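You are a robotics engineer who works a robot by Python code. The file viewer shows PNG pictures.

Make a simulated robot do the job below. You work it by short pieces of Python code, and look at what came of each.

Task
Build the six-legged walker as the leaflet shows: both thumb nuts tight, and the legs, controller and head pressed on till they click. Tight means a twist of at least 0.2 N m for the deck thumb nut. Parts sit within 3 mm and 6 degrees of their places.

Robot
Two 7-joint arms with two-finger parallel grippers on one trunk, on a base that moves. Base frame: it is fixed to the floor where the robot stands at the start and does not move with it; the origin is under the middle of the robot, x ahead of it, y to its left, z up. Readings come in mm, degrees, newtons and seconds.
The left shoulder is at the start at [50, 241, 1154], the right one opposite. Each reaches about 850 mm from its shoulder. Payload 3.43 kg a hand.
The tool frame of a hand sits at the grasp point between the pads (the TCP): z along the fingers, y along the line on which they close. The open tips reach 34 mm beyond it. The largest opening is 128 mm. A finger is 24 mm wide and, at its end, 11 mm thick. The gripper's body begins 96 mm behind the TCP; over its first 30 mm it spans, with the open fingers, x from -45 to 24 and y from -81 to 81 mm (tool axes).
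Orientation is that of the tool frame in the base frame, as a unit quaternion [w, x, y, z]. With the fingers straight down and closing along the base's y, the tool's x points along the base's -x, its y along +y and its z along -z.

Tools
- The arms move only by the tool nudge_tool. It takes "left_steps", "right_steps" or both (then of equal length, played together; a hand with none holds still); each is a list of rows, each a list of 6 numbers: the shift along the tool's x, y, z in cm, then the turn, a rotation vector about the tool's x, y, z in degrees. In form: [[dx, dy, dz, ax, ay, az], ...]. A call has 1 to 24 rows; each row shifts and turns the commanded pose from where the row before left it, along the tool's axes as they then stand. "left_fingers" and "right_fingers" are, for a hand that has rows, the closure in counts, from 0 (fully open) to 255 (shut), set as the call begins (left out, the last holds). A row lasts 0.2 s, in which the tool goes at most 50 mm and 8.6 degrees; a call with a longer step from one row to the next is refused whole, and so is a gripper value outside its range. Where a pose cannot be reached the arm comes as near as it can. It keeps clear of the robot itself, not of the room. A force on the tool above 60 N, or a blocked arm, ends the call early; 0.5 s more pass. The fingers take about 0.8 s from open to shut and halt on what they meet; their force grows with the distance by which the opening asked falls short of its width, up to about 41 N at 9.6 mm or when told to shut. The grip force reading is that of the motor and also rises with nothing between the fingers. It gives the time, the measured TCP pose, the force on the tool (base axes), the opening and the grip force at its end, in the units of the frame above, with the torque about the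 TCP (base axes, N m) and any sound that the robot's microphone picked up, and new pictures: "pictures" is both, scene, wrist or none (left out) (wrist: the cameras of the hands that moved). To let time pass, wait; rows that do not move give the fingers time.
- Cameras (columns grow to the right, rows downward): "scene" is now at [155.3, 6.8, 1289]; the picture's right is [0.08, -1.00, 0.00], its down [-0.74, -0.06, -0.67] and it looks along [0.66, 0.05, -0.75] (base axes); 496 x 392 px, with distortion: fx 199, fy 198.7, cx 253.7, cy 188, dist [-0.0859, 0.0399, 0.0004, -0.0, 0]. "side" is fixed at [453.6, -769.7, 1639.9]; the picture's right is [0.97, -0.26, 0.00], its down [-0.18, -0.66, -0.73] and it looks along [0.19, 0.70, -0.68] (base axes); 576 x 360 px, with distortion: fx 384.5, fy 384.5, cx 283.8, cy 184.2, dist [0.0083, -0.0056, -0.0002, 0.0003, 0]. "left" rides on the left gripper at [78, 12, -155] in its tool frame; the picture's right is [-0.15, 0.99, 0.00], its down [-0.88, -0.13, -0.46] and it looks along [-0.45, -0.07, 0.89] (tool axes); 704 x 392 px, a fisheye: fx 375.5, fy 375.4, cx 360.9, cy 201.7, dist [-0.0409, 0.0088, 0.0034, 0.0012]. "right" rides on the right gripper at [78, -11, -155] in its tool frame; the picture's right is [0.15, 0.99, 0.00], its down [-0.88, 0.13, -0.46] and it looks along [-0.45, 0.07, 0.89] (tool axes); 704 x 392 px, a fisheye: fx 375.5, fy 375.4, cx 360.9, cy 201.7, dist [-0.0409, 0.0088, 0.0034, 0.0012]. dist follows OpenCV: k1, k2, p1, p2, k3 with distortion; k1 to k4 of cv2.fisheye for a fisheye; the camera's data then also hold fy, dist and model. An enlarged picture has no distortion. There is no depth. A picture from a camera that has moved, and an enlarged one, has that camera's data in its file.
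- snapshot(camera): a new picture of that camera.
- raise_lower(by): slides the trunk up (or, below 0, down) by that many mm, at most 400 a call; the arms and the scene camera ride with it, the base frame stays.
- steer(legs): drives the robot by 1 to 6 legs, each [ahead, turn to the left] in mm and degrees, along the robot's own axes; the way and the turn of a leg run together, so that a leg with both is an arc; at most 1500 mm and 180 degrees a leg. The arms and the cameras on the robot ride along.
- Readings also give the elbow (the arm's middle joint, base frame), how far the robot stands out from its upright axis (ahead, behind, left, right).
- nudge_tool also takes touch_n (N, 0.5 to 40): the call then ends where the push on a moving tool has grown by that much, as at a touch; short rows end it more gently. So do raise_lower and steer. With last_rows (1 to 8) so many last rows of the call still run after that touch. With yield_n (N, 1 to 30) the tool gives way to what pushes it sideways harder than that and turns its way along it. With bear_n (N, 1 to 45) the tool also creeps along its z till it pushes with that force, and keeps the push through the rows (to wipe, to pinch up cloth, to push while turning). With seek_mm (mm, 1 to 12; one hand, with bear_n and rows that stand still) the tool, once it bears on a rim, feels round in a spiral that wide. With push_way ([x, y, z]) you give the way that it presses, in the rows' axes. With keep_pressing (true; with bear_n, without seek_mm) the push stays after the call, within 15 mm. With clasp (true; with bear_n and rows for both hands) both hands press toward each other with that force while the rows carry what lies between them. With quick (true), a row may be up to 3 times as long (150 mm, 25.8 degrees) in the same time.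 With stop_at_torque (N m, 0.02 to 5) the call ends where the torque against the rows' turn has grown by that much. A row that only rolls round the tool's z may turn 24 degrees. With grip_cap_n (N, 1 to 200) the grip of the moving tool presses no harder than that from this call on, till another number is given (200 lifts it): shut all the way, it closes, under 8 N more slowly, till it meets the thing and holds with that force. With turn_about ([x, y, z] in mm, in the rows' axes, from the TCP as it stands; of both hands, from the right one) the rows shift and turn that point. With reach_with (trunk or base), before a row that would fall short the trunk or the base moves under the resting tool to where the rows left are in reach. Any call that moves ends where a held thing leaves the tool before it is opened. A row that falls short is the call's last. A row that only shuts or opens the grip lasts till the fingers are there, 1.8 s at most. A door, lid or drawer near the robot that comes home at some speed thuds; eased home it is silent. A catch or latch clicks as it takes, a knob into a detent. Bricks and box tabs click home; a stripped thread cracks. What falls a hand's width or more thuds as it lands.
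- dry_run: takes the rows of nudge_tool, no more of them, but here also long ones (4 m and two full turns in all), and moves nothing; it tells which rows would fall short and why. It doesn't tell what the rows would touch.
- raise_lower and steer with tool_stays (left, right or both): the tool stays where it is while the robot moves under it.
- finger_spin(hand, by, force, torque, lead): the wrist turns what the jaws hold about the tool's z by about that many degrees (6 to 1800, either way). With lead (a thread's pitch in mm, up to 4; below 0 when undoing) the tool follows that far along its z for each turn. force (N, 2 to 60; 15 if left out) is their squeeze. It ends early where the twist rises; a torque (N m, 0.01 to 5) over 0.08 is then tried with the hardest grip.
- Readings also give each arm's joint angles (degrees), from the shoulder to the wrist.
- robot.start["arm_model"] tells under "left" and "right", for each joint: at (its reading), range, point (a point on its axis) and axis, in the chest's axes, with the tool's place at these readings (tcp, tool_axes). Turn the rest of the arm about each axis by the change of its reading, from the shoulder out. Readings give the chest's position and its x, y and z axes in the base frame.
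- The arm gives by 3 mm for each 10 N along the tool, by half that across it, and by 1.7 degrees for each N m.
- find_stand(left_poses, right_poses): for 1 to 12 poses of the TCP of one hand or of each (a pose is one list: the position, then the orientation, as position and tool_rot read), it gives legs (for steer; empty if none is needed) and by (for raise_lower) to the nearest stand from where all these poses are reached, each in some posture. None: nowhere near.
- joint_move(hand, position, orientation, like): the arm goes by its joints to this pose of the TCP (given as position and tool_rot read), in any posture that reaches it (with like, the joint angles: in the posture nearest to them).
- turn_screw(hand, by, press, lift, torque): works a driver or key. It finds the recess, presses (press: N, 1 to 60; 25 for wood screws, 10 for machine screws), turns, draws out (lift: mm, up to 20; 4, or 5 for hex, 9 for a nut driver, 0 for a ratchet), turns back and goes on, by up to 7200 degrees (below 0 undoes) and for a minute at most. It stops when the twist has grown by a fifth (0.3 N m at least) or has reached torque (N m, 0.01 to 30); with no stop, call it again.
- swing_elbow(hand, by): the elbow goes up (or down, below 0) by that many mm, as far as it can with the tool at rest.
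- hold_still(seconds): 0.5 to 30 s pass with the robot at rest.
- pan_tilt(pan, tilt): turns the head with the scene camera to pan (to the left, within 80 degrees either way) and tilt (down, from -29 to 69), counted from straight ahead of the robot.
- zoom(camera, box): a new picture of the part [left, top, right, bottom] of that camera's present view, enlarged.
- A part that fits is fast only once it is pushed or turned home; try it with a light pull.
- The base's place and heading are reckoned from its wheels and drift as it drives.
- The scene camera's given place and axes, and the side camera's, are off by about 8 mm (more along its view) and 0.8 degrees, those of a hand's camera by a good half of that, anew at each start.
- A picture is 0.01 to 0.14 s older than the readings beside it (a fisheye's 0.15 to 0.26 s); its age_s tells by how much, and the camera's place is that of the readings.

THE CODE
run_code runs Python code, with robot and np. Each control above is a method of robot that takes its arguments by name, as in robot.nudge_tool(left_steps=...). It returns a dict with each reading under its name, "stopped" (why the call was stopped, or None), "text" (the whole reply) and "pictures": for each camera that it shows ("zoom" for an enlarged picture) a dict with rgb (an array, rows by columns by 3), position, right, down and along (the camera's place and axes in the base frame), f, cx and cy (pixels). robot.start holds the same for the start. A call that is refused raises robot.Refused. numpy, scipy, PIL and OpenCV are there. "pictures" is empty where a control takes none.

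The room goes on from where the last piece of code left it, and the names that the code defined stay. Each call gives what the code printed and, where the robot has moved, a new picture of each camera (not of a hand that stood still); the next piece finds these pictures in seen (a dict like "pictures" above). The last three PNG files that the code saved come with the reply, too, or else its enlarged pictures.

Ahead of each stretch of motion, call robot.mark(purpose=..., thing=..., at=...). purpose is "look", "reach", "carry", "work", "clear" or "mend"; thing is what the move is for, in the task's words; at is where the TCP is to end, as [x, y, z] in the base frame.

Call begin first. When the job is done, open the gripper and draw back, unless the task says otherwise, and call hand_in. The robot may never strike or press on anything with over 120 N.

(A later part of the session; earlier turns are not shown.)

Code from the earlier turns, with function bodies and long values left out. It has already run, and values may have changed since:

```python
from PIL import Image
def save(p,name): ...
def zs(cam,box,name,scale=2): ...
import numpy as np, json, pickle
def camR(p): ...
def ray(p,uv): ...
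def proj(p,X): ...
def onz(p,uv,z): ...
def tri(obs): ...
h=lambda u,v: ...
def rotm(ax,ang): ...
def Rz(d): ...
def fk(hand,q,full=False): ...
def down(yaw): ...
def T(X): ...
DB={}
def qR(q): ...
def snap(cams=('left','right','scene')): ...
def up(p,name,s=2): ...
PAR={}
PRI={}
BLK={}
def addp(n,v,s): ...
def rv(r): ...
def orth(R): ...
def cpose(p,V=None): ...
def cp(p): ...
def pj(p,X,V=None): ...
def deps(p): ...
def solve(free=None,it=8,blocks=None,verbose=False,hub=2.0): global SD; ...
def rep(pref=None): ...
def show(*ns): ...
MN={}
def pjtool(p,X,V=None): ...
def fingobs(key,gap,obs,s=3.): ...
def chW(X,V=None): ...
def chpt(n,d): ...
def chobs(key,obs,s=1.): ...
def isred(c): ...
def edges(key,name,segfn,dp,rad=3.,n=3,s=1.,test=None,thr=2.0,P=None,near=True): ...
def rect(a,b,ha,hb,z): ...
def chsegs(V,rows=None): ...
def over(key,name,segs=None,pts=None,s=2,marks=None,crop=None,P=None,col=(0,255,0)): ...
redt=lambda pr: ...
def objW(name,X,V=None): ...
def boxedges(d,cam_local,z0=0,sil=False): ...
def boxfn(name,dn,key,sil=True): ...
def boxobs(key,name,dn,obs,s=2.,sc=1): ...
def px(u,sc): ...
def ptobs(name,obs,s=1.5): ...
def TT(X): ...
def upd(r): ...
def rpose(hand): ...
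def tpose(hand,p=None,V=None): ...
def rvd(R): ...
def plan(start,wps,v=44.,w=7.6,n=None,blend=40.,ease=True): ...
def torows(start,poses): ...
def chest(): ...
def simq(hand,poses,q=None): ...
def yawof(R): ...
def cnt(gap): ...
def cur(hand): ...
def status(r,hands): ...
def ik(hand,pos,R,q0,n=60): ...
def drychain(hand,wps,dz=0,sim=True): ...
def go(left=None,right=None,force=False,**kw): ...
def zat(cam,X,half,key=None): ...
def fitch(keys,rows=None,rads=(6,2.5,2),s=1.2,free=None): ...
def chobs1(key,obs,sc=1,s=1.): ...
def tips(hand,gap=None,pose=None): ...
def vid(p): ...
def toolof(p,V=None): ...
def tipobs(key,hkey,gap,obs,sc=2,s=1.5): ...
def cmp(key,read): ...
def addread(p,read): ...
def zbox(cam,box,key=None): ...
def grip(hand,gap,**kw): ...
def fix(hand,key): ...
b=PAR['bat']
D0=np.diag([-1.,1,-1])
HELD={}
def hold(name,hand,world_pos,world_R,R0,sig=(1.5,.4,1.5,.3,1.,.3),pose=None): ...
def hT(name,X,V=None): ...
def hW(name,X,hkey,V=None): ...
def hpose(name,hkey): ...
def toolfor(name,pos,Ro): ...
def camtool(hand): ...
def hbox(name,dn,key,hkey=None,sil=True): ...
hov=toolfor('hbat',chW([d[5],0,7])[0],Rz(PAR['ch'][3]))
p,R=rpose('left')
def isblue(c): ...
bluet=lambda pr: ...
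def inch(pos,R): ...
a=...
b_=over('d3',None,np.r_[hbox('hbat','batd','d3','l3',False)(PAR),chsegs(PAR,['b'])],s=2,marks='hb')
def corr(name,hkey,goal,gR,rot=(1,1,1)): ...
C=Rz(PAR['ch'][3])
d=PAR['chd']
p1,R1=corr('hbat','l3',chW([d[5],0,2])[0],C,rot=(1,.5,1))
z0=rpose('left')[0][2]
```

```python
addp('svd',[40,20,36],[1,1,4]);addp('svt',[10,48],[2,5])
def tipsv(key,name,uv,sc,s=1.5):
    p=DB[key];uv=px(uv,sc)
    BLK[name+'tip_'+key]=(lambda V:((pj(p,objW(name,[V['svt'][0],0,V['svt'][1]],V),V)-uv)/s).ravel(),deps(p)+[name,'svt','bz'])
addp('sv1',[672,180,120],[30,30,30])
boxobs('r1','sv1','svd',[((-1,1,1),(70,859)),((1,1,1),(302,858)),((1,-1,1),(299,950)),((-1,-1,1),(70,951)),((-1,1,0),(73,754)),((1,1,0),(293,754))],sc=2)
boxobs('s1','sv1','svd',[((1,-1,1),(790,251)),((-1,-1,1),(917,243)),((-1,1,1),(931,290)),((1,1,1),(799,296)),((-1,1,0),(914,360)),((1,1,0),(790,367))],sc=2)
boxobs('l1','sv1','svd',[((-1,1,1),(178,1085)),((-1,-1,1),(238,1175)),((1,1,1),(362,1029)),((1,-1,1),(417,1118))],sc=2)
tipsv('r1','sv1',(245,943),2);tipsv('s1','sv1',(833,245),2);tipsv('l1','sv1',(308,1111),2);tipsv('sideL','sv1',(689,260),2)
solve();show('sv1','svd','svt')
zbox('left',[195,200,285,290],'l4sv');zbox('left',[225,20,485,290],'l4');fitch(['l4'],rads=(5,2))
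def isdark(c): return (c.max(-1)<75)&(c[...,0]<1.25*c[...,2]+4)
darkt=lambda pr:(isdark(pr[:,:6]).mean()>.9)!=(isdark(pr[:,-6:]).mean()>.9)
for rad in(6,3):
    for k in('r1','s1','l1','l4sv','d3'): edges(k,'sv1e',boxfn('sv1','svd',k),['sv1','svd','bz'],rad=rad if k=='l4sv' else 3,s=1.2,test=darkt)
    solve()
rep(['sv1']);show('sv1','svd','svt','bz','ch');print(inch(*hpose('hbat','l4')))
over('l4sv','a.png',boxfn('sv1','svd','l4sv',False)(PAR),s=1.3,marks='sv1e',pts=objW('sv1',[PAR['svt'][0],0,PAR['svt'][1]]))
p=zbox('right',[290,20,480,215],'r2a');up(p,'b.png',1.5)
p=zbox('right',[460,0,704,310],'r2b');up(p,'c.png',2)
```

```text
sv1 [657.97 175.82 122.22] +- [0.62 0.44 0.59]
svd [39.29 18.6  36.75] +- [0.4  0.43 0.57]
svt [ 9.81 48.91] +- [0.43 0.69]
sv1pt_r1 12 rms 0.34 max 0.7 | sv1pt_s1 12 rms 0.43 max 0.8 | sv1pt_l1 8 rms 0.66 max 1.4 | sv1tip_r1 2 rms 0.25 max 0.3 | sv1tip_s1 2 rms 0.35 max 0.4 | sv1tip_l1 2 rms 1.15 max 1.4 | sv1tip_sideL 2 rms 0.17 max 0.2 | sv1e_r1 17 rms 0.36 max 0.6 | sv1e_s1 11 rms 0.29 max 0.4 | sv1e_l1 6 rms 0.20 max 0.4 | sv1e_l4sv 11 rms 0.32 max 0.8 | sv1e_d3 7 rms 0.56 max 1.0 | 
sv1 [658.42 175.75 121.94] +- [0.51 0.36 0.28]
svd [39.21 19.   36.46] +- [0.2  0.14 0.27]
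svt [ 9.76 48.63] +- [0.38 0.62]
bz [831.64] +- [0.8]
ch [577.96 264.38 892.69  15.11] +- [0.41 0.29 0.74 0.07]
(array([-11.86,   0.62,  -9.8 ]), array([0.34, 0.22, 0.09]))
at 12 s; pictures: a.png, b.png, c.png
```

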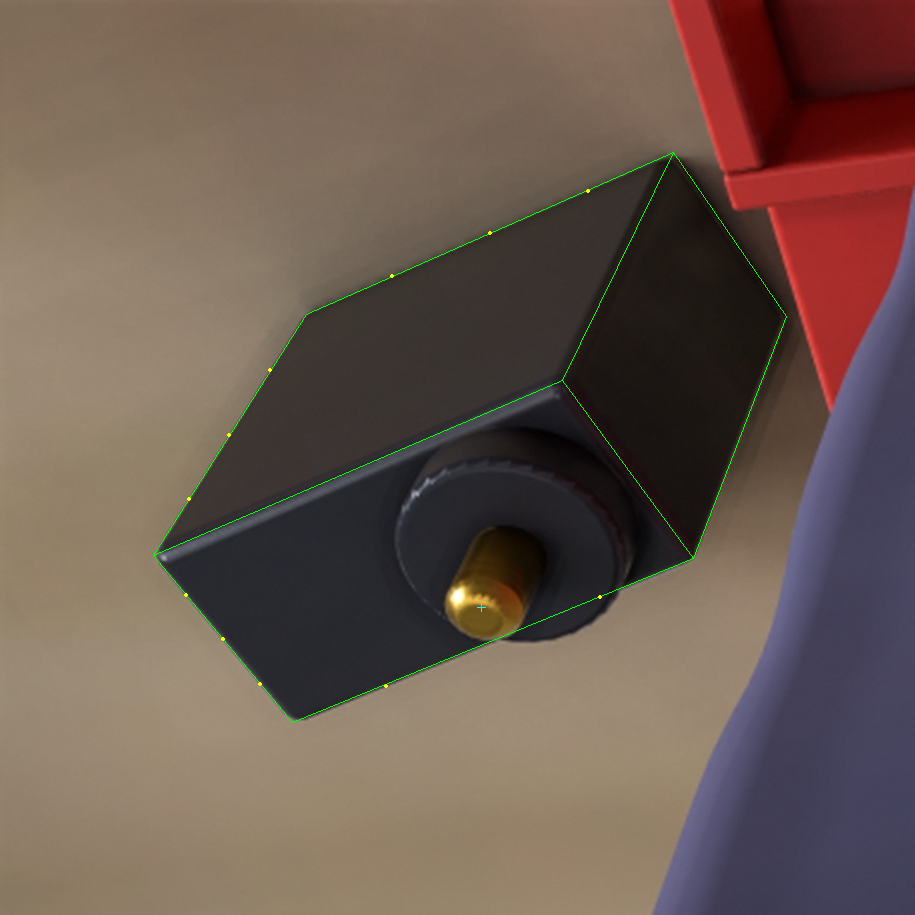

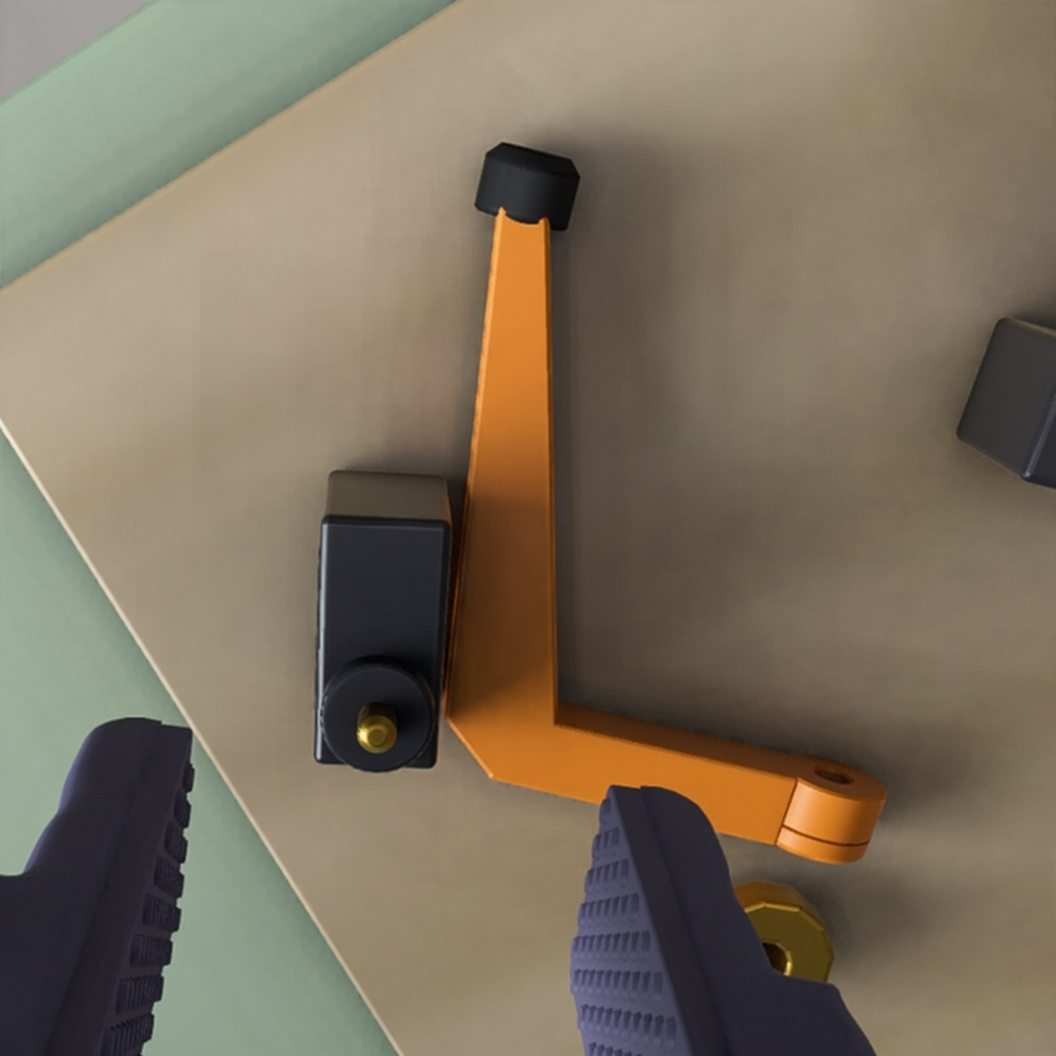

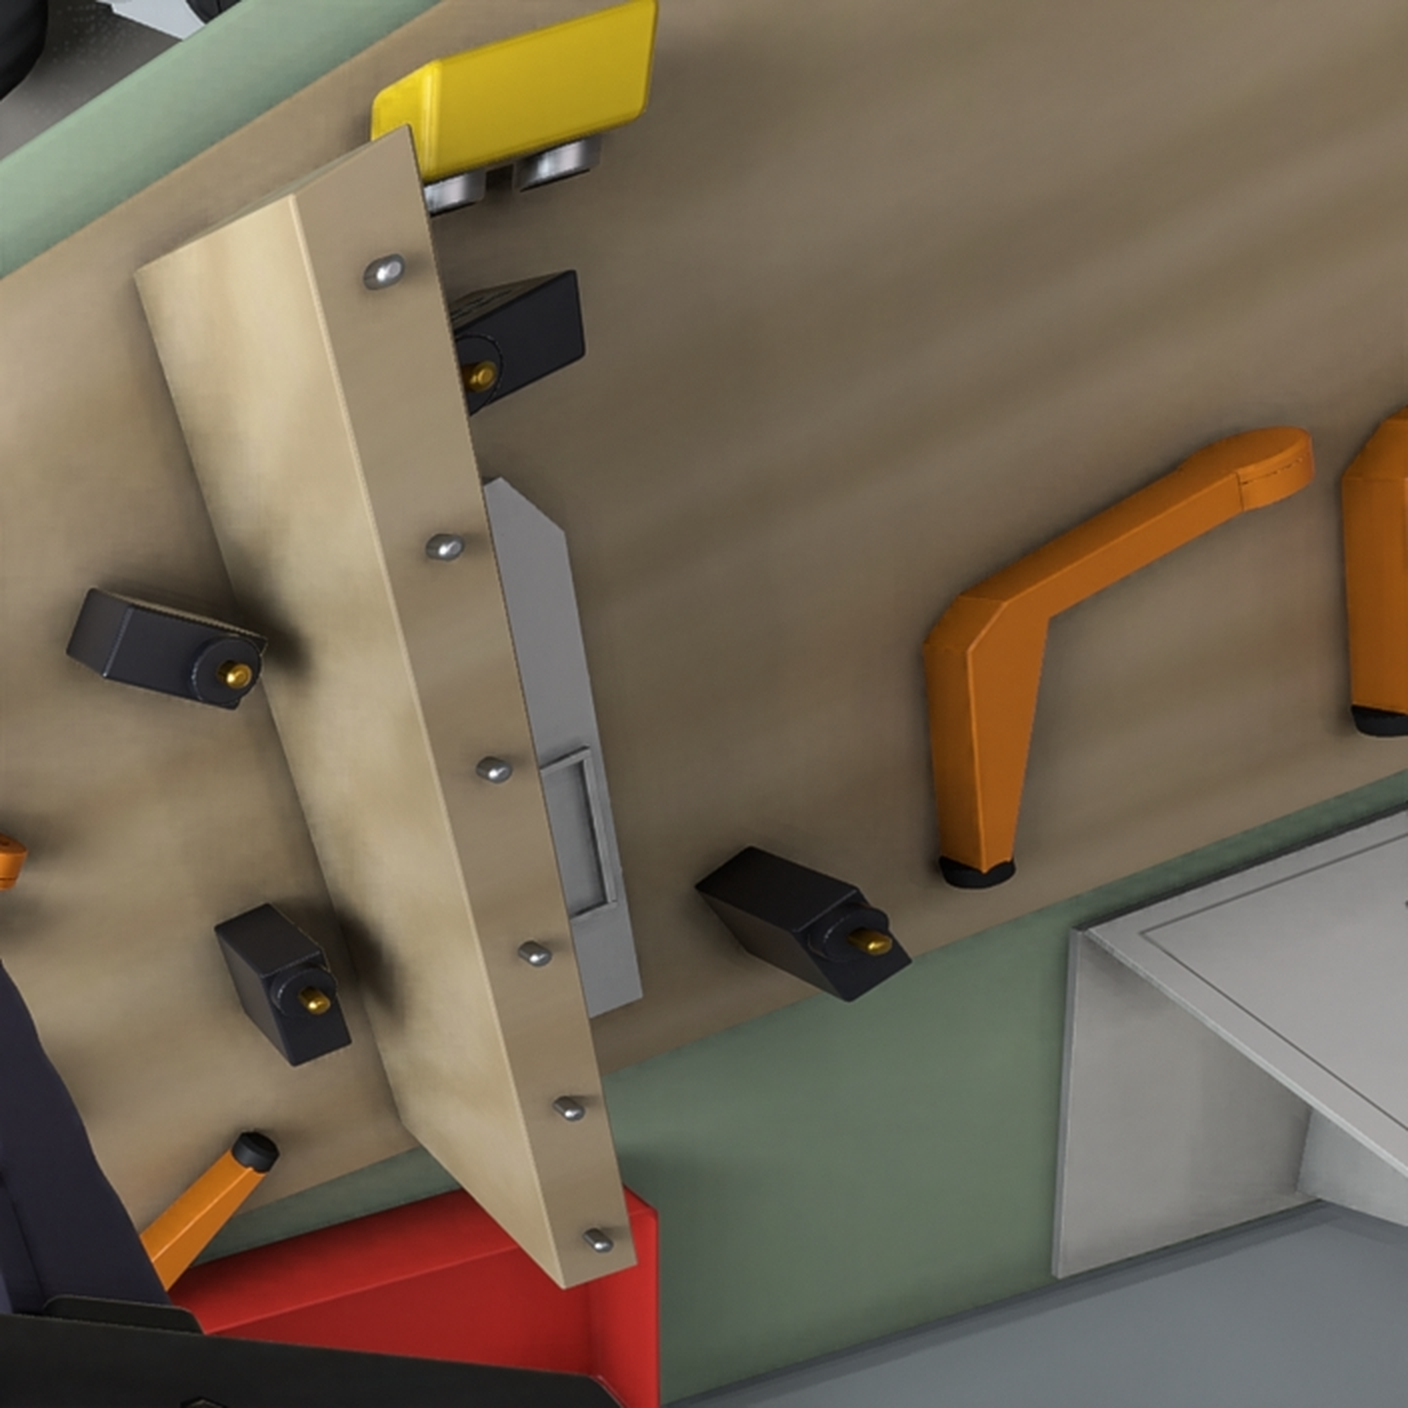

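```python
for n,v in(('sv6',[621,-405,-22]),('sv4',[620,-283,64]),('sv5',[739,-254,177]),('sv2',[757,-90,-145]),('sv3',[560,-210,-90])): addp(n,v,[30,30,30])
boxobs('r2a','sv6','svd',[((-1,-1,1),(319,516)),((-1,1,1),(451,520)),((1,1,1),(437,768)),((1,-1,1),(313,764)),((-1,-1,0),(329,471)),((-1,1,0),(446,475))],sc=1.5);tipsv('r2a','sv6',(376,735),1.5)
boxobs('r2b','sv4','svd',[((-1,1,1),(134,604)),((-1,-1,1),(104,679)),((1,1,1),(268,640)),((1,-1,1),(234,711)),((-1,1,0),(91,588)),((-1,-1,0),(66,653))],sc=2);tipsv('r2b','sv4',(238,677),2)
boxobs('r2b','sv5','svd',[((1,1,1),(262,977)),((1,-1,1),(320,950)),((-1,1,1),(294,1067)),((-1,-1,1),(351,1043)),((1,1,0),(215,926)),((1,-1,0),(270,903))],sc=2);tipsv('r2b','sv5',(320,1003),2)
boxobs('r2b','sv2','svd',[((1,1,1),(803,933)),((1,-1,1),(857,890)),((-1,1,1),(849,1003)),((-1,-1,1),(912,960)),((1,1,0),(694,887)),((1,-1,0),(750,846))],sc=2);tipsv('r2b','sv2',(884,944),2)
boxobs('r1a','sv3','svd',[((-1,-1,1),(694,545)),((-1,1,1),(690,638)),((1,-1,1),(507,483)),((1,1,1),(505,574)),((-1,-1,0),(778,544)),((-1,1,0),(773,628))],sc=1.5);tipsv('r1a','sv3',(511,543),1.5);tipsv('r2b','sv3',(486,376),2)
tipsv('r1b','sv6',(243,353),1.5);tipsv('sideR','sv6',(522,550),2);tipsv('sideR','sv4',(427,322),2);tipsv('sideR','sv5',(603,246),2);tipsv('sideR','sv2',(538,36),2);tipsv('s1a','sv3',(843,519),2);tipsv('s1a','sv2',(503,89),2)
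for n,u in(('peg1',(393,267)),('peg2',(453,547)),('peg3',(503,772)),('peg4',(543,957)),('rackA',(409,124)),('rackB',(293,195))): ptobs(n,[('r2b',u,2)])
fingobs('r2a',44.3,[((1,-1),px((191,727),1.5)),((1,1),px((609,785),1.5))])
solve()
for it in range(2):
    for n,ks in(('sv6',['r2a','r1b','sideR']),('sv4',['r2b','sideR']),('sv5',['r2b','sideR']),('sv2',['r2b','s1a','sideR']),('sv3',['r1a','s1a'])):
        for k in ks: edges(k,n+'e',boxfn(n,'svd',k),[n,'svd','bz'],rad=2.5,s=1.2,test=darkt)
    solve()
rep(['sv','pt_','fing_r','read']);show('sv2','sv3','sv4','sv5','sv6','svd','bz','cam_right','mt_right','ch','rackA','rackB');cmp('r2a',rpose('right'))
print('rack',TT([PAR[n] for n in('rackA','rackB','peg1','peg4')]),TT(onz(cp(DB['r2b']),px([(563,1289),(637,1263)],2),PAR['rackA'][2])))
for n in('sv2','sv3','sv4','sv5','sv6'): print(n,TT(np.r_[PAR[n][:2],0])[0,:2],PAR[n][2]-15)
p=zbox('right',[380,140,520,335],'rfo');up(p,'a.png',1.5)
```

```text
fing_rf0a 4 rms 0.46 max 0.8 | fing_rf0b 4 rms 0.23 max 0.4 | pt_peg1_sideR 2 rms 0.12 max 0.2 | pt_peg1_r1a 2 rms 0.26 max 0.3 | pt_peg1_r1b 2 rms 0.24 max 0.3 | pt_peg2_sideR 2 rms 0.11 max 0.2 | pt_peg2_r1a 2 rms 0.28 max 0.3 | pt_peg2_r1b 2 rms 0.18 max 0.2 | pt_peg3_sideR 2 rms 0.05 max 0.1 | pt_peg3_r1a 2 rms 0.21 max 0.3 | pt_peg3_r1b 2 rms 0.18 max 0.2 | pt_peg3_s1a 2 rms 0.12 max 0.1 | pt_peg4_sideR 2 rms 0.22 max 0.3 | pt_peg4_r1b 2 rms 0.27 max 0.4 | pt_peg4_s1a 2 rms 0.38 max 0.4 | pt_rackA_sideR 2 rms 0.51 max 0.7 | pt_rackA_r1a 2 rms 0.28 max 0.3 | pt_rackA_r1b 2 rms 0.31 max 0.4 | pt_rackB_sideR 2 rms 0.43 max 0.6 | pt_rackB_r1a 2 rms 0.04 max 0.1 | pt_rackB_r1b 2 rms 0.33 max 0.4 | pt_nut2p_sideR 2 rms 0.00 max 0.0 | pt_nut2p_r1b 2 rms 0.00 max 0.0 | read_v5_left 6 rms 0.80 max 1.1 | read_v0_left 6 rms 0.22 max 0.5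 | read_v1_right 6 rms 0.48 max 0.9 | read_v6_left 6 rms 0.87 max 1.8 | sv1pt_r1 12 rms 0.39 max 0.7 | sv1pt_s1 12 rms 0.45 max 0.9 | sv1pt_l1 8 rms 0.61 max 1.3 | sv1tip_r1 2 rms 0.79 max 1.0 | sv1tip_s1 2 rms 0.04 max 0.1 | sv1tip_l1 2 rms 1.23 max 1.6 | sv1tip_sideL 2 rms 0.17 max 0.2 | read_v8_left 6 rms 0.81 max 1.5 | sv1e_r1 17 rms 0.42 max 0.8 | sv1e_s1 11 rms 0.32 max 0.5 | sv1e_l1 6 rms 0.26 max 0.4 | sv1e_l4sv 11 rms 0.27 max 0.5 | sv1e_d3 7 rms 0.63 max 1.2 | read_v9_right 6 rms 0.30 max 0.6 | sv6pt_r2a 12 rms 0.79 max 1.3 | sv6tip_r2a 2 rms 0.26 max 0.3 | sv4pt_r2b 12 rms 0.40 max 0.8 | sv4tip_r2b 2 rms 0.39 max 0.5 | sv5pt_r2b 12 rms 0.42 max 0.8 | sv5tip_r2b 2 rms 0.66 max 0.9 | sv2pt_r2b 12 rms 0.77 max 2.3 | sv2tip_r2b 2 rms 0.51 max 0.6 | sv3pt_r1a 12 rms 0.44 max 0.9 | sv3tip_r1a 2 rms 0.53 max 0.5 | sv3tip_r2b 2 rms 0.19 max 0.2 | sv6tip_r1b 2 rms 0.41 max 0.5 | sv6tip_sideR 2 rms 0.43 max 0.6 | sv4tip_sideR 2 rms 0.07 max 0.1 | sv5tip_sideR 2 rms 0.41 max 0.6 | sv2tip_sideR 2 rms 0.23 max 0.3 | sv3tip_s1a 2 rms 0.29 max 0.3 | sv2tip_s1a 2 rms 0.31 max 0.4 | pt_peg1_r2b 2 rms 0.53 max 0.6 | pt_peg2_r2b 2 rms 0.24 max 0.3 | pt_peg3_r2b 2 rms 0.05 max 0.1 | pt_peg4_r2b 2 rms 0.05 max 0.1 | pt_rackA_r2b 2 rms 0.37 max 0.5 | pt_rackB_r2b 2 rms 0.24 max 0.3 | fing_r2a 4 rms 0.36 max 0.5 | sv6e_r2a 5 rms 0.37 max 0.6 | sv6e_sideR 13 rms 0.35 max 0.8 | sv4e_r2b 15 rms 0.50 max 1.1 | sv4e_sideR 12 rms 0.75 max 1.8 | sv5e_r2b 15 rms 0.23 max 0.5 | sv5e_sideR 10 rms 0.17 max 0.5 | sv2e_r2b 11 rms 0.22 max 0.4 | sv2e_s1a 4 rms 0.36 max 0.6 | sv2e_sideR 7 rms 0.28 max 0.5 | sv3e_r1a 10 rms 0.64 max 1.2 | sv3e_s1a 15 rms 0.33 max 1.0 | 
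sv2 [ 757.65  -85.6  -144.4 ] +- [0.65 0.6  0.82]
sv3 [ 566.97 -206.15  -76.82] +- [0.46 0.43 0.47]
sv4 [ 619.68 -281.05   61.91] +- [0.52 0.47 0.61]
sv5 [ 739.61 -248.94  194.64] +- [0.65 0.5  0.88]
sv6 [ 620.53 -402.3   -16.9 ] +- [0.54 0.49 0.48]
svd [39.1  19.12 36.24] +- [0.14 0.1  0.22]
bz [831.8] +- [0.72]
cam_right [ 0.85 -1.65  4.8  -0.13 -0.29  0.38] +- [0.59 0.63 0.83 0.09 0.07 0.06]
mt_right [  77.59  -11.45 -155.86] +- [0.54 0.54 0.54]
ch [577.93 264.33 892.71  15.05] +- [0.38 0.27 0.68 0.05]
rackA [ 522.22 -254.77  916.32] +- [0.5  0.47 0.85]
rackB [ 527.56 -274.92  916.12] +- [0.51 0.48 0.86]
r2a [ 619.98 -400.7   989.76] true-read [ 0.18  0.   -0.04] [-0.01 -0.05  0.03]  true-cam [-0.2   0.69 -0.24] [0.13 0.18 0.  ]
rack [[ 438.48 -381.24  916.32]
 [ 438.43 -402.09  916.12]
 [ 457.86 -391.88  922.49]
 [ 619.75 -392.    921.81]] [[ 747.14 -403.25  916.32]
 [ 746.88 -381.99  916.32]]
sv2 [ 709.68 -278.78] -159.39671015241294
sv3 [ 494.29 -345.87] -91.8168205849975
sv4 [ 525.82 -431.86] 46.91453771237824
sv5 [ 649.98 -431.89] 179.64174088912148
sv6 [ 495.26 -549.19] -31.902035022828624
at 12 s; pictures: a.png
```

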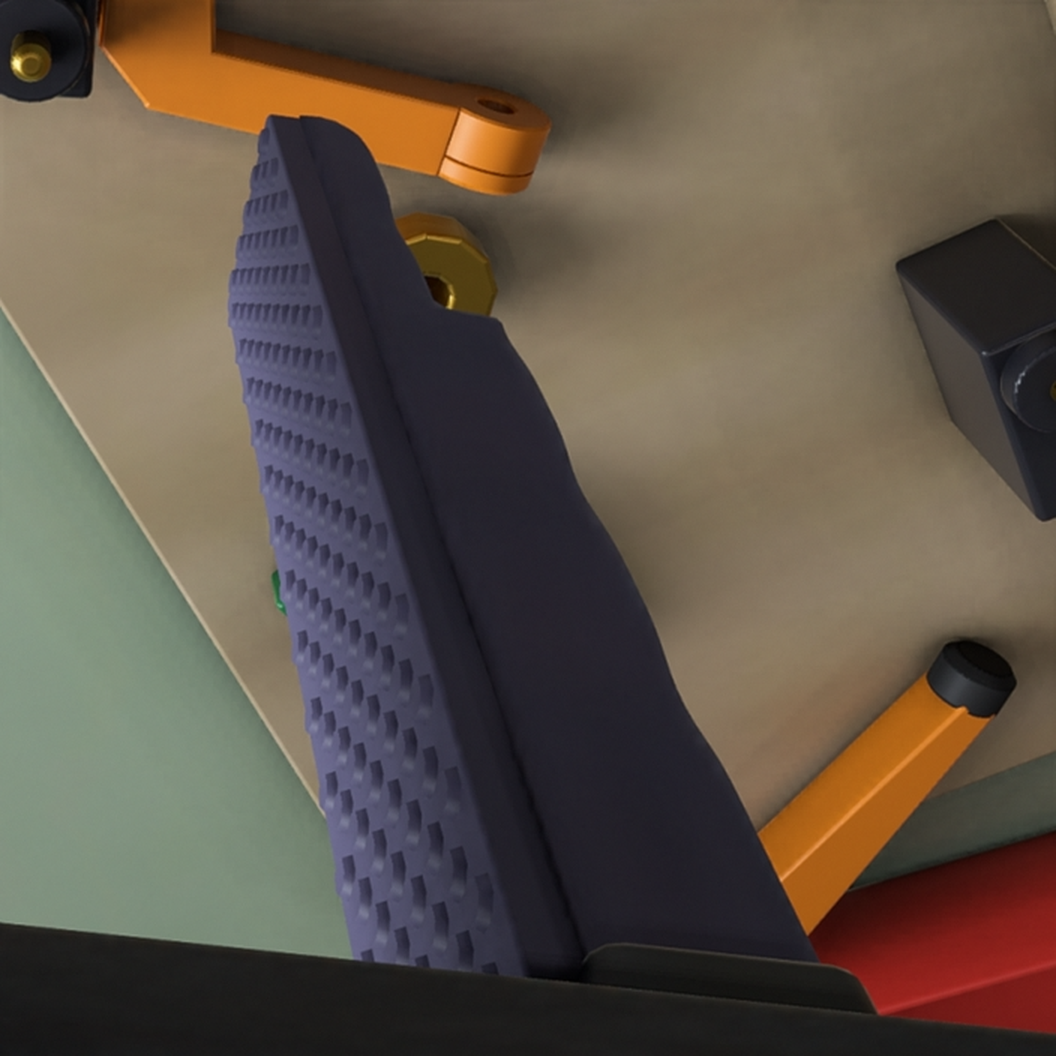

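```python
def toolray(p,uv):
    c=p['cam'];d=PAR['cam_'+c];o=PAR['mt_'+c]+MN[c]@d[:3];R=MN[c]@rv(d[3:]);uv=np.atleast_2d(uv)
    return o,np.c_[(uv-[p['cx'],p['cy']])/p['f'],np.ones(len(uv))]@R.T
o,D=toolray(DB['rfo'],px([(272,115),(370,400),(450,680),(527,975)],1.5))
print('inner edge on x=12',o+D*((12-o[0])/D[:,0])[:,None])
print('inner edge on y=23.1',o+D*((23.1-o[1])/D[:,1])[:,None])
o,D=toolray(DB['rfo'],px([(345,125),(380,175),(405,245),(437,305),(500,322),(545,410),(580,485),(630,580),(680,700),(750,820),(815,960)],1.5))
X=o+D*((12-o[0])/D[:,0])[:,None];print(np.c_[34-X[:,2],X[:,1]-22.15])
s=PAR['sv1'];p,R=rpose('left')
for yaw in(s[2],s[2]-180):
    drychain('left',[(p+[0,0,70],R),([s[0],s[1],990],down(yaw)),([s[0],s[1],884],down(yaw)),([s[0],s[1],990],down(yaw)),(chW([55,41,50])[0],down(yaw-17))])
```

```text
inner edge on x=12 [[ 12.    23.21  33.26]
 [ 12.    23.9  -28.64]
 [ 12.    23.23 -63.03]
 [ 12.    22.41 -86.1 ]]
inner edge on y=23.1 [[ 12.22  23.1   32.64]
 [ 13.51  23.1  -31.48]
 [ 12.26  23.1  -63.38]
 [ 10.63  23.1  -84.74]]
[[  0.84   9.04]
 [ 14.36  10.63]
 [ 31.47  10.13]
 [ 43.74  10.75]
 [ 45.58  15.93]
 [ 60.73  16.1 ]
 [ 71.78  15.95]
 [ 83.69  16.2 ]
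 [ 96.42  15.59]
 [106.8   16.31]
 [117.06  16.07]]
every row is in reach
    [ 114   19 -105   95  112  -82   63] 0
    [ 110   -5 -106   64  116  -84  162] 0
    [  99   -5 -111   65  109  -74  164] 0
    [ 109   -5 -105   64  115  -84  163] 0
    [ 105   19 -108   81  106  -80  140] 0
every row is in reach
    [ 114   19 -105   95  112  -82   63] 0
    [103  -3 -96  64 105 -90 -15] 0
    [  93   -3 -101   65   97  -81  -14] 0
    [102  -3 -94  64 103 -91 -15] 0
    [ 99  20 -98  81  99 -86 -39] 0
at 12 s; pictures: scene, side
```

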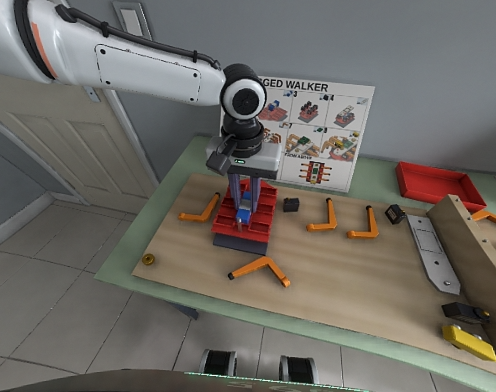

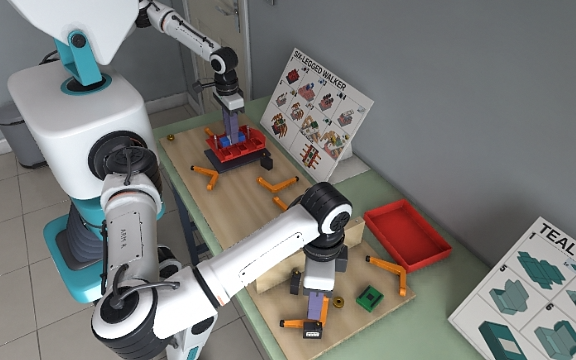

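```python
robot.mark(purpose='clear',thing='battery',at=(rpose('left')[0]+[0,0,60]).tolist())
grip('left',38,pictures='none')
s=PAR['sv1'];s6=PAR['sv6'];p,R=rpose('left');zg=PAR['bz'][0]+20+34
robot.mark(purpose='reach',thing='servo',at=[s[0],s[1],zg])
Y=down(s[2]-180)
r=go([(p+[0,0,65],R),([s[0],s[1],990],Y),([s[0],s[1],zg],Y)],[([s6[0],s6[1],950],down(s6[2])),([s6[0],s6[1],zg],down(s6[2]))],rg=36,blend=45)
def look_sv(hand,n,key,half=45):
    c=PAR[n];zat(hand,[c[0],c[1],PAR['bz'][0]+25],half,key)
    for rad in(9,4,3):
        edges(key,n+'e',boxfn(n,'svd',key),[n,'svd','bz'],rad=rad,s=1.5,test=darkt);solve([DB[key]['_v'],n])
    t,R=toolof(DB[key]);c=PAR[n];print(n,'in tool',R.T@([c[0],c[1],PAR['bz'][0]]-t),'yaw diff',(c[2]-yawof(R)+90)%180-90)
    return over(key,None,boxfn(n,'svd',key,False)(PAR),s=1,marks=n+'e')
def cat(ims,name):
    H=max(i.height for i in ims);o=Image.new('RGB',(sum(i.width for i in ims),H));x=0
    for i in ims:o.paste(i,(x,0));x+=i.width
    o.save(name)
cat([look_sv('left','sv1','l5'),look_sv('right','sv6','r5')],'a.png')
```

```text
left [565.3 261.5 931. ] yaw 15.17 z [0.07 0.36] F [0.7, 0.3, 0.1] T [0.01, 0.02, -0.02] gap 38.3 0.1 q [ 112   17 -115   98  110  -71   64] 
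t 12.4 stopped None ["left joints allow a turn about the tool's z of: [240.0, -130.0]"]
left [658.7 174.3 886.5] yaw -58.05 z [ 0.14 -0.21] F [1.0, 0.3, 0.0] T [0.02, 0.0, 0.0] gap 38.3 0.0 q [  97   -4 -107   66  104  -77  -15]  cam-read [-0.28  1.95  0.18] [ 0.03  0.01 -0.01]
right [ 620.5 -402.1  886.1] yaw -17.14 z [ 0.1  -0.13] F [0.3, -0.8, -0.3] T [-0.03, 0.01, -0.01] gap 36.3 0.1 q [  85  117  -93  111  -91   82 -145]  cam-read [0.55 1.65 1.31] [-0.14 -0.13  0.08]
t 16.0 stopped None ["left joints allow a turn about the tool's z of: [150.0, -190.0]", "right joints allow a turn about the tool's z of: [310.0, -20.0]"]
sv1 in tool [ 0.58 -0.43 54.39] yaw diff 0.11404366752964279
sv6 in tool [-0.07 -0.87 54.63] yaw diff 0.23932555500790897
at 16 s; pictures: scene, right, left, side, a.png
```

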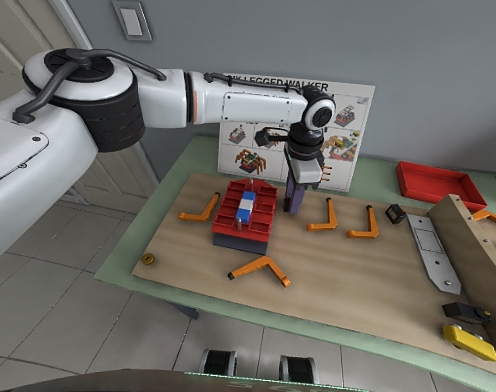

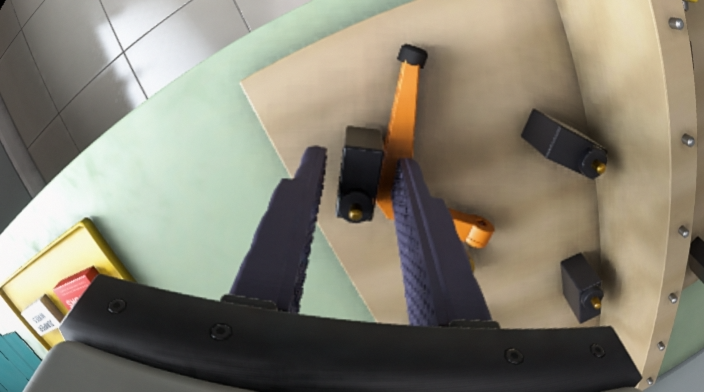

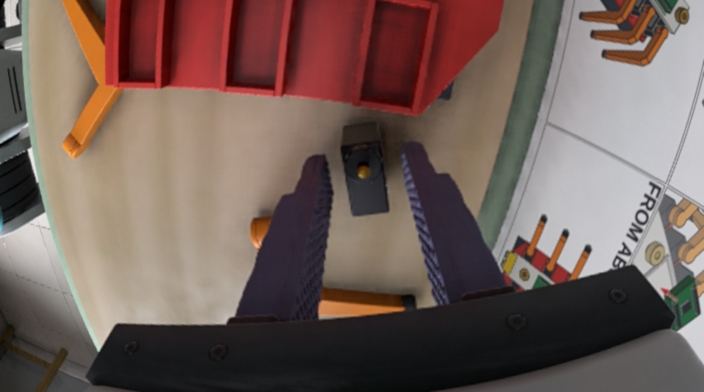

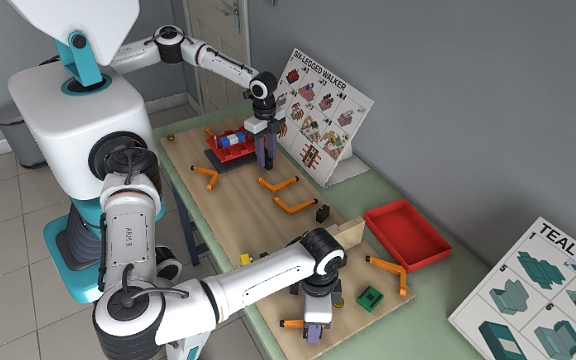

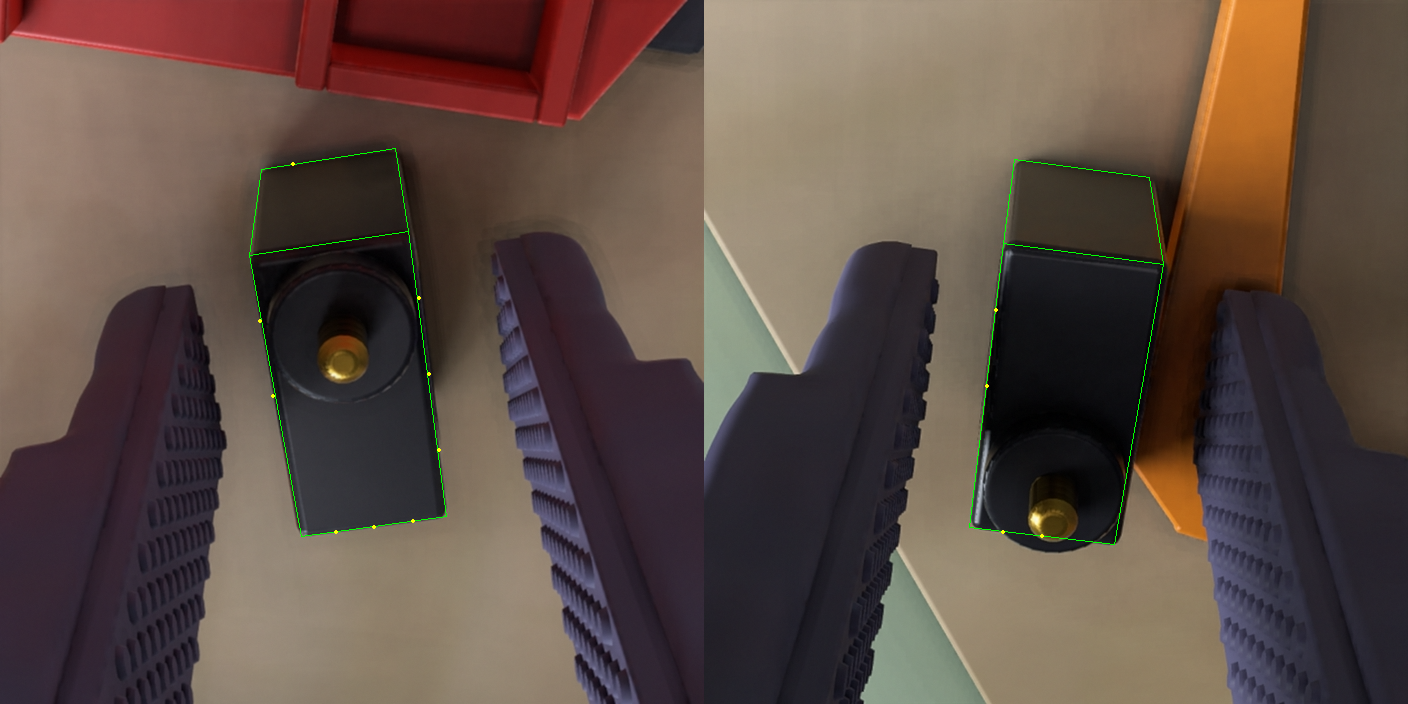

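```python
for k in('sv6e_r5',): BLK.pop(k)
solve([DB['r5']['_v'],'sv6'])
r=robot.nudge_tool(left_steps=[[0.]*6],right_steps=[[0.]*6],left_fingers=cnt(11),right_fingers=cnt(11),pictures='wrist');upd(r);status(r,['left','right'])
def hold_sv(n,hand,key,k,off=None):
    c=PAR[n];t,R=toolof(DB[key]);hold('h'+n,hand,[c[0],c[1],PAR['bz'][0]],None,D0@Rz(k),sig=(1.,.3,.6,.25,.4,.25),pose=(t,R))
    tilt=rvd(R.T@down(yawof(R)));v=PAR['h'+n]
    if k in(0,180): v[1]=0;v[4]=tilt[1]
    else: v[1]=0;v[4]=tilt[1]
    PRI['h'+n]=(v.copy(),PRI['h'+n][1]);print(n,v)
hold_sv('sv1','left','l5',180);hold_sv('sv6','right','r5',0)
def pocket(i,j,z): d=PAR['chd'];return chW([i*d[0],j*d[1],z])[0],Rz(PAR['ch'][3]+90*j)
hov=toolfor('hsv1',*pocket(1,1,6));p,R=rpose('left');p2,R2=rpose('right');print(hov[0],yawof(hov[1]))
robot.mark(purpose='carry',thing='servo',at=hov[0].tolist())
wait=np.array([600,-30,1010])
r=go([(p+[0,0,125],R),(hov[0]+[0,0,58],hov[1]),hov],[(p2+[0,0,125],R2),(wait,down(-50))],blend=45)
```

```text
left [658.6 174.3 886.5] yaw -58.05 z [ 0.14 -0.21] F [1.1, 1.0, 0.3] T [0.0, 0.03, 0.01] gap 18.8 31.1 q [  97   -4 -107   66  104  -77  -15]  cam-read [-0.36  1.89  0.17] [ 0.05 -0.   -0.02]
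right [ 620.5 -402.1  886. ] yaw -16.55 z [ 0.1  -0.13] F [0.1, 0.7, 0.7] T [0.01, 0.0, 0.02] gap 18.7 31.1 q [  85  117  -93  111  -91   82 -146]  cam-read [0.35 0.56 0.99] [-0.04 -0.06 -0.11]
t 16.8 stopped None ["left joints allow a turn about the tool's z of: [150.0, -190.0]", "right joints allow a turn about the tool's z of: [310.0, -20.0]"]
sv1 [ 0.58  0.   54.39  0.    0.26  0.  ]
sv6 [-0.02  0.   54.64  0.    0.16  0.  ]
[620.36 317.77 953.11] -74.94869908866212
left [620.6 320.1 952.6] yaw -74.89 z [-0.09  0.07] F [0.6, -0.1, -0.3] T [0.06, 0.02, -0.01] gap 18.8 31.1 q [ 104   20 -105   81  105  -82  -40]  cam-read [-0.23 -1.17  2.07] [-0.16  0.08 -0.12]
right [ 602.   -28.8 1011.4] yaw -50.05 z [0.05 0.1 ] F [0.3, -0.5, -1.2] T [-0.03, -0.01, -0.02] gap 18.7 30.9 q [ 90  57 -70 125 -79 106 -37]  cam-read [ 1.4  -1.46  0.43] [-0.23 -0.12 -0.18]
t 20.1 stopped None ["left joints allow a turn about the tool's z of: [130.0, -230.0]", "right joints allow a turn about the tool's z of: [210.0, -130.0]"]
at 20 s; pictures: scene, right, left, side
```

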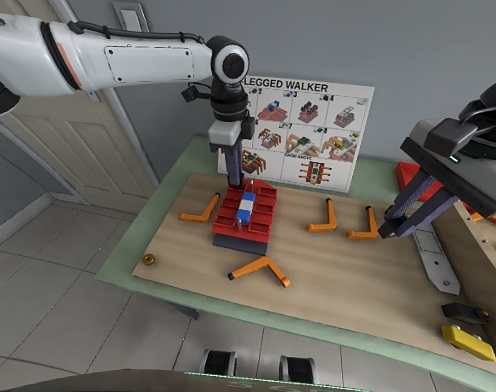

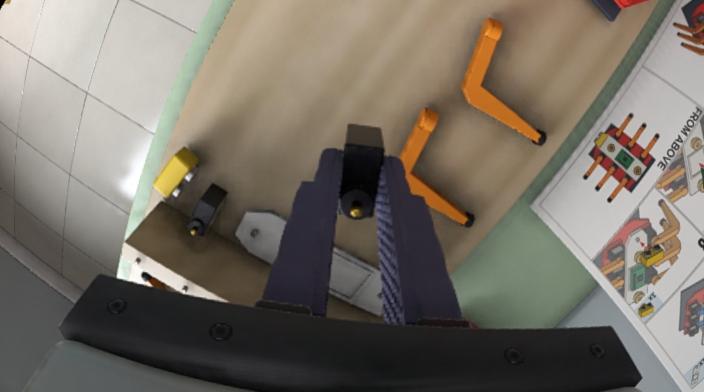

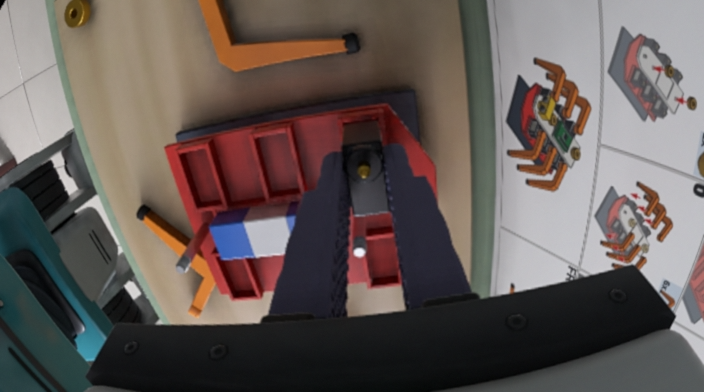

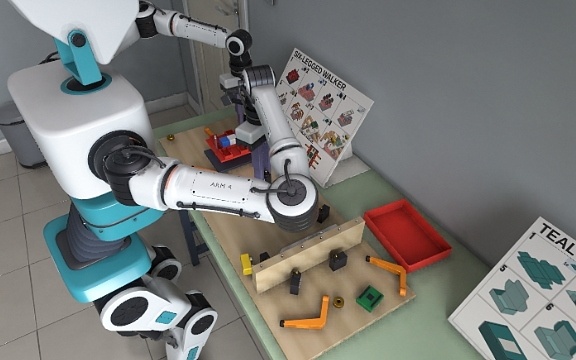

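```python
FILLED={'b'};NV=[10]
def freerows(): return [(i,j) for i in(-1,0,1) for j in(-1,1)]
notred=lambda pr:(isred(pr[:,:5]).mean()>.9)!=(isred(pr[:,-5:]).mean()>.9)
def check_sv(n,i,j,full=False):
    hn='h'+n;hand=HELD[hn][0];NV[0]+=1;k=hand[0]+str(NV[0]);kz=k+'z';ks='s'+str(NV[0]);snap(('scene',))
    t,R=rpose(hand);c=pocket(i,j,0)[0]
    zat(hand,t+R@[0,0,58],95,k);zat(hand,t+R@[5,0,50],36,kz);zat('scene',c+[0,0,5],60,ks)
    fr=[DB[k]['_v'],deps(DB[ks])[1],hn]
    fitch([k,ks],rows=freerows(),rads=(5,2.5),free=fr)
    for rad in(6,4,3):
        edges(kz,'che',lambda V:chsegs(V,freerows()),['ch','chd'],rad=4,s=2,test=redt)
        edges(kz,hn,hbox(hn,'svd',kz,sil=False),[hn,'svd'],rad=rad,n=3,P=pjtool,s=2.5,thr=1.0)
        edges(ks,hn,hbox(hn,'svd',ks,k),[hn,'svd','mt_'+hand]+deps(DB[k]),rad=3,n=4,s=1.2,test=notred)
        solve(fr)
    if full: solve()
    o,Ro=hpose(hn,k);g,G=pocket(i,j,0);C=Rz(PAR['ch'][3])
    rep(['che_'+k,'che_'+ks,hn,'read_'+DB[k]['_v']]);show(hn)
    print('offset a,b,z',C.T@(o-g),'rot',C.T@rvd(Ro@G.T))
    a=over(kz,None,np.r_[hbox(hn,'svd',kz,k,False)(PAR),chsegs(PAR,[(i,j)])],s=1,marks=hn)
    b=over(ks,None,np.r_[hbox(hn,'svd',ks,k,True)(PAR),chsegs(PAR,[(i,j)])[:4]],s=1.8,marks=hn,crop=(100,0,800,700));cat([a,b],'a.png')
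    return k
k=check_sv('sv1',1,1,True);show('ch','cam_left','mt_left','svd')
```

```text
read_v12_left 6 rms 1.30 max 3.1 | che_l11 65 rms 0.36 max 1.0 | che_s11 42 rms 0.56 max 2.0 | che_l11z 8 rms 0.87 max 1.4 | hsv1_l11z 17 rms 0.47 max 1.1 | hsv1_s11 1 rms 0.38 max 0.4 | 
hsv1 [ 0.72  0.04 54.37 -0.17  0.35  0.18] +- [0.24 0.15 0.53 0.21 0.26 0.21]
offset a,b,z [0.04 1.08 6.01] rot [ 0.4  -0.1  -0.17]
ch [578.17 264.47 892.35  15.05] +- [0.24 0.21 0.51 0.05]
cam_left [-3.85 -0.44  4.96 -0.35  0.16  0.13] +- [0.42 0.43 0.61 0.07 0.06 0.05]
mt_left [  77.37   11.7  -155.15] +- [0.36 0.36 0.36]
svd [39.1  19.19 36.23] +- [0.14 0.08 0.2 ]
at 20 s; pictures: a.png
```

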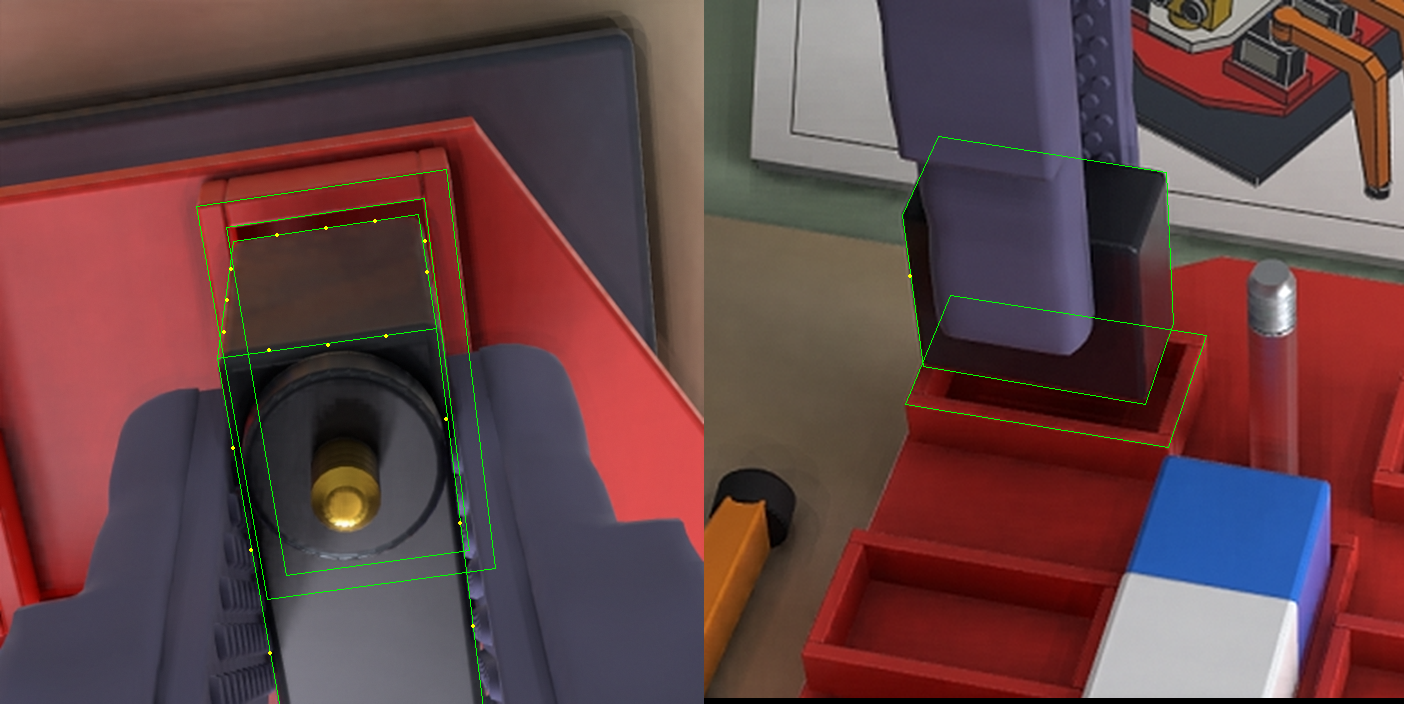

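```python
def sink_sv(n,k,i,j):
    hn='h'+n;hand=HELD[hn][0];o,_=hpose(hn,k);z0=rpose(hand)[0][2];h0=o[2]-PAR['ch'][2]
    p1,R1=corr(hn,k,*pocket(i,j,2.5),rot=(.7,.7,1))
    robot.mark(purpose='carry',thing='servo',at=(p1-[0,0,13]).tolist())
    r=go(**{hand:[(p1,R1),(p1-[0,0,16],R1)]},v=4,blend=0,ease=False,touch_n=5)
    print('bottom at',h0-(z0-rpose(hand)[0][2]),'(floor -10.5)')
sink_sv('sv1',k,1,1)
```

```text
left [621.  317.8 936.9] yaw -74.89 z [ 0.13 -0.39] F [-0.7, -0.1, 0.4] T [0.05, 0.05, -0.01] gap 18.8 31.3 q [ 103   20 -105   82  104  -81  -40]  cam-read [-0.36  1.35  1.02] [-0.01  0.02 -0.1 ]
t 21.7 stopped stopped in row 5 (left hand): the force on the tool changed by as much as was asked; the commanded pose now lies on the row's line, as far along as the tool got ["left joints allow a turn about the tool's z of: [130.0, -230.0]", "stopped in row 5 (left hand): the force on the tool changed by as much as was asked; the commanded pose now lies on the row's line, as far along as the tool got"]
bottom at -9.68597610774657 (floor -10.5)
at 22 s; pictures: scene, left, side
```

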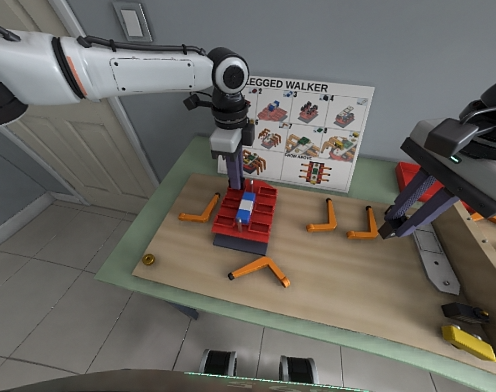

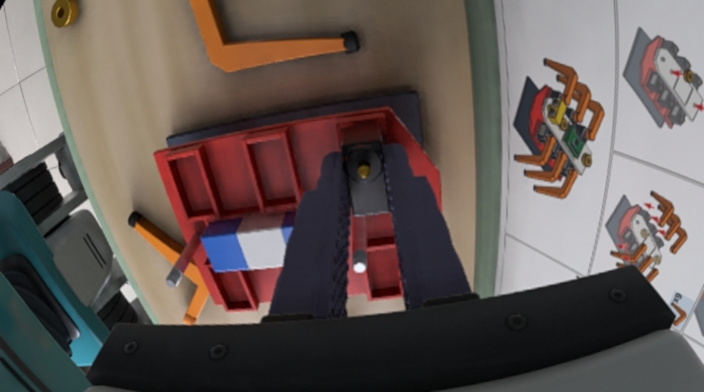

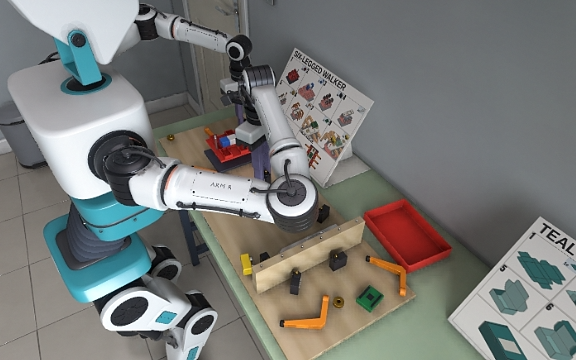

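```python
zbox('right',[120,130,310,290],'r6a');zbox('right',[390,5,570,240],'r6b');zbox('right',[300,235,400,320],'r6c')
zat('left',[368,422,840],30,'l12n');zbox('left',[185,0,375,85],'l12g')
n1=onz(cp(DB['sf2']),px((296,666),2),PAR['bz'][0]+12);print('nut1',n1)
robot.mark(purpose='clear',thing='servo',at=(rpose('left')[0]+[0,0,60]).tolist())
grip('left',36,pictures='none')
hov=toolfor('hsv6',*pocket(1,-1,6));p,R=rpose('left');p2,R2=rpose('right')
robot.mark(purpose='carry',thing='servo',at=hov[0].tolist())
r=go([(p+[0,0,62],R),([n1[0],n1[1],960],down(15))],[(hov[0]+[0,0,57],hov[1]),hov],blend=40,n=12)
k=check_sv('sv6',1,-1,True)
```

```text
nut1 [368.12 411.87 843.5 ]
left [621.  317.7 936.9] yaw -74.89 z [ 0.13 -0.39] F [0.2, 0.5, 1.1] T [0.0, -0.01, 0.01] gap 36.2 0.1 q [ 103   20 -105   82  104  -81  -40] 
t 22.5 stopped None ["left joints allow a turn about the tool's z of: [130.0, -230.0]"]
left [366.6 411.  960.9] yaw 14.82 z [ 0.03 -0.23] F [-0.4, -0.7, -0.4] T [-0.04, 0.02, -0.02] gap 36.2 0.1 q [ 121   70 -114  135  101  -86   54]  cam-read [ 1.66  0.35 -0.45] [-0.01 -0.07  0.01]
right [642.  240.2 952.5] yaw -75.14 z [ 0.22 -0.46] F [0.1, -0.3, 0.0] T [0.02, -0.03, 0.03] gap 18.7 31.5 q [ 92   8 -87  74 -89  94 -15]  cam-read [-1.29 -1.88  0.65] [-0.08  0.07  0.02]
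t 25.6 stopped None ["left joints allow a turn about the tool's z of: [220.0, -120.0]", "right joints allow a turn about the tool's z of: [190.0, -150.0]"]
read_v16_right 6 rms 1.52 max 2.8 | che_r12 41 rms 1.27 max 2.7 | che_s12 43 rms 0.75 max 1.8 | che_r12z 9 rms 0.99 max 1.6 | hsv6_r12z 22 rms 0.27 max 0.6 | hsv6_s12 5 rms 0.20 max 0.3 | 
hsv6 [-0.04  0.09 54.82 -0.    0.05 -0.2 ] +- [0.23 0.13 0.49 0.18 0.28 0.18]
offset a,b,z [-1.07 -0.79  6.05] rot [-0.5  -0.02  0.01]
at 26 s; pictures: scene, right, left, side, a.png
```

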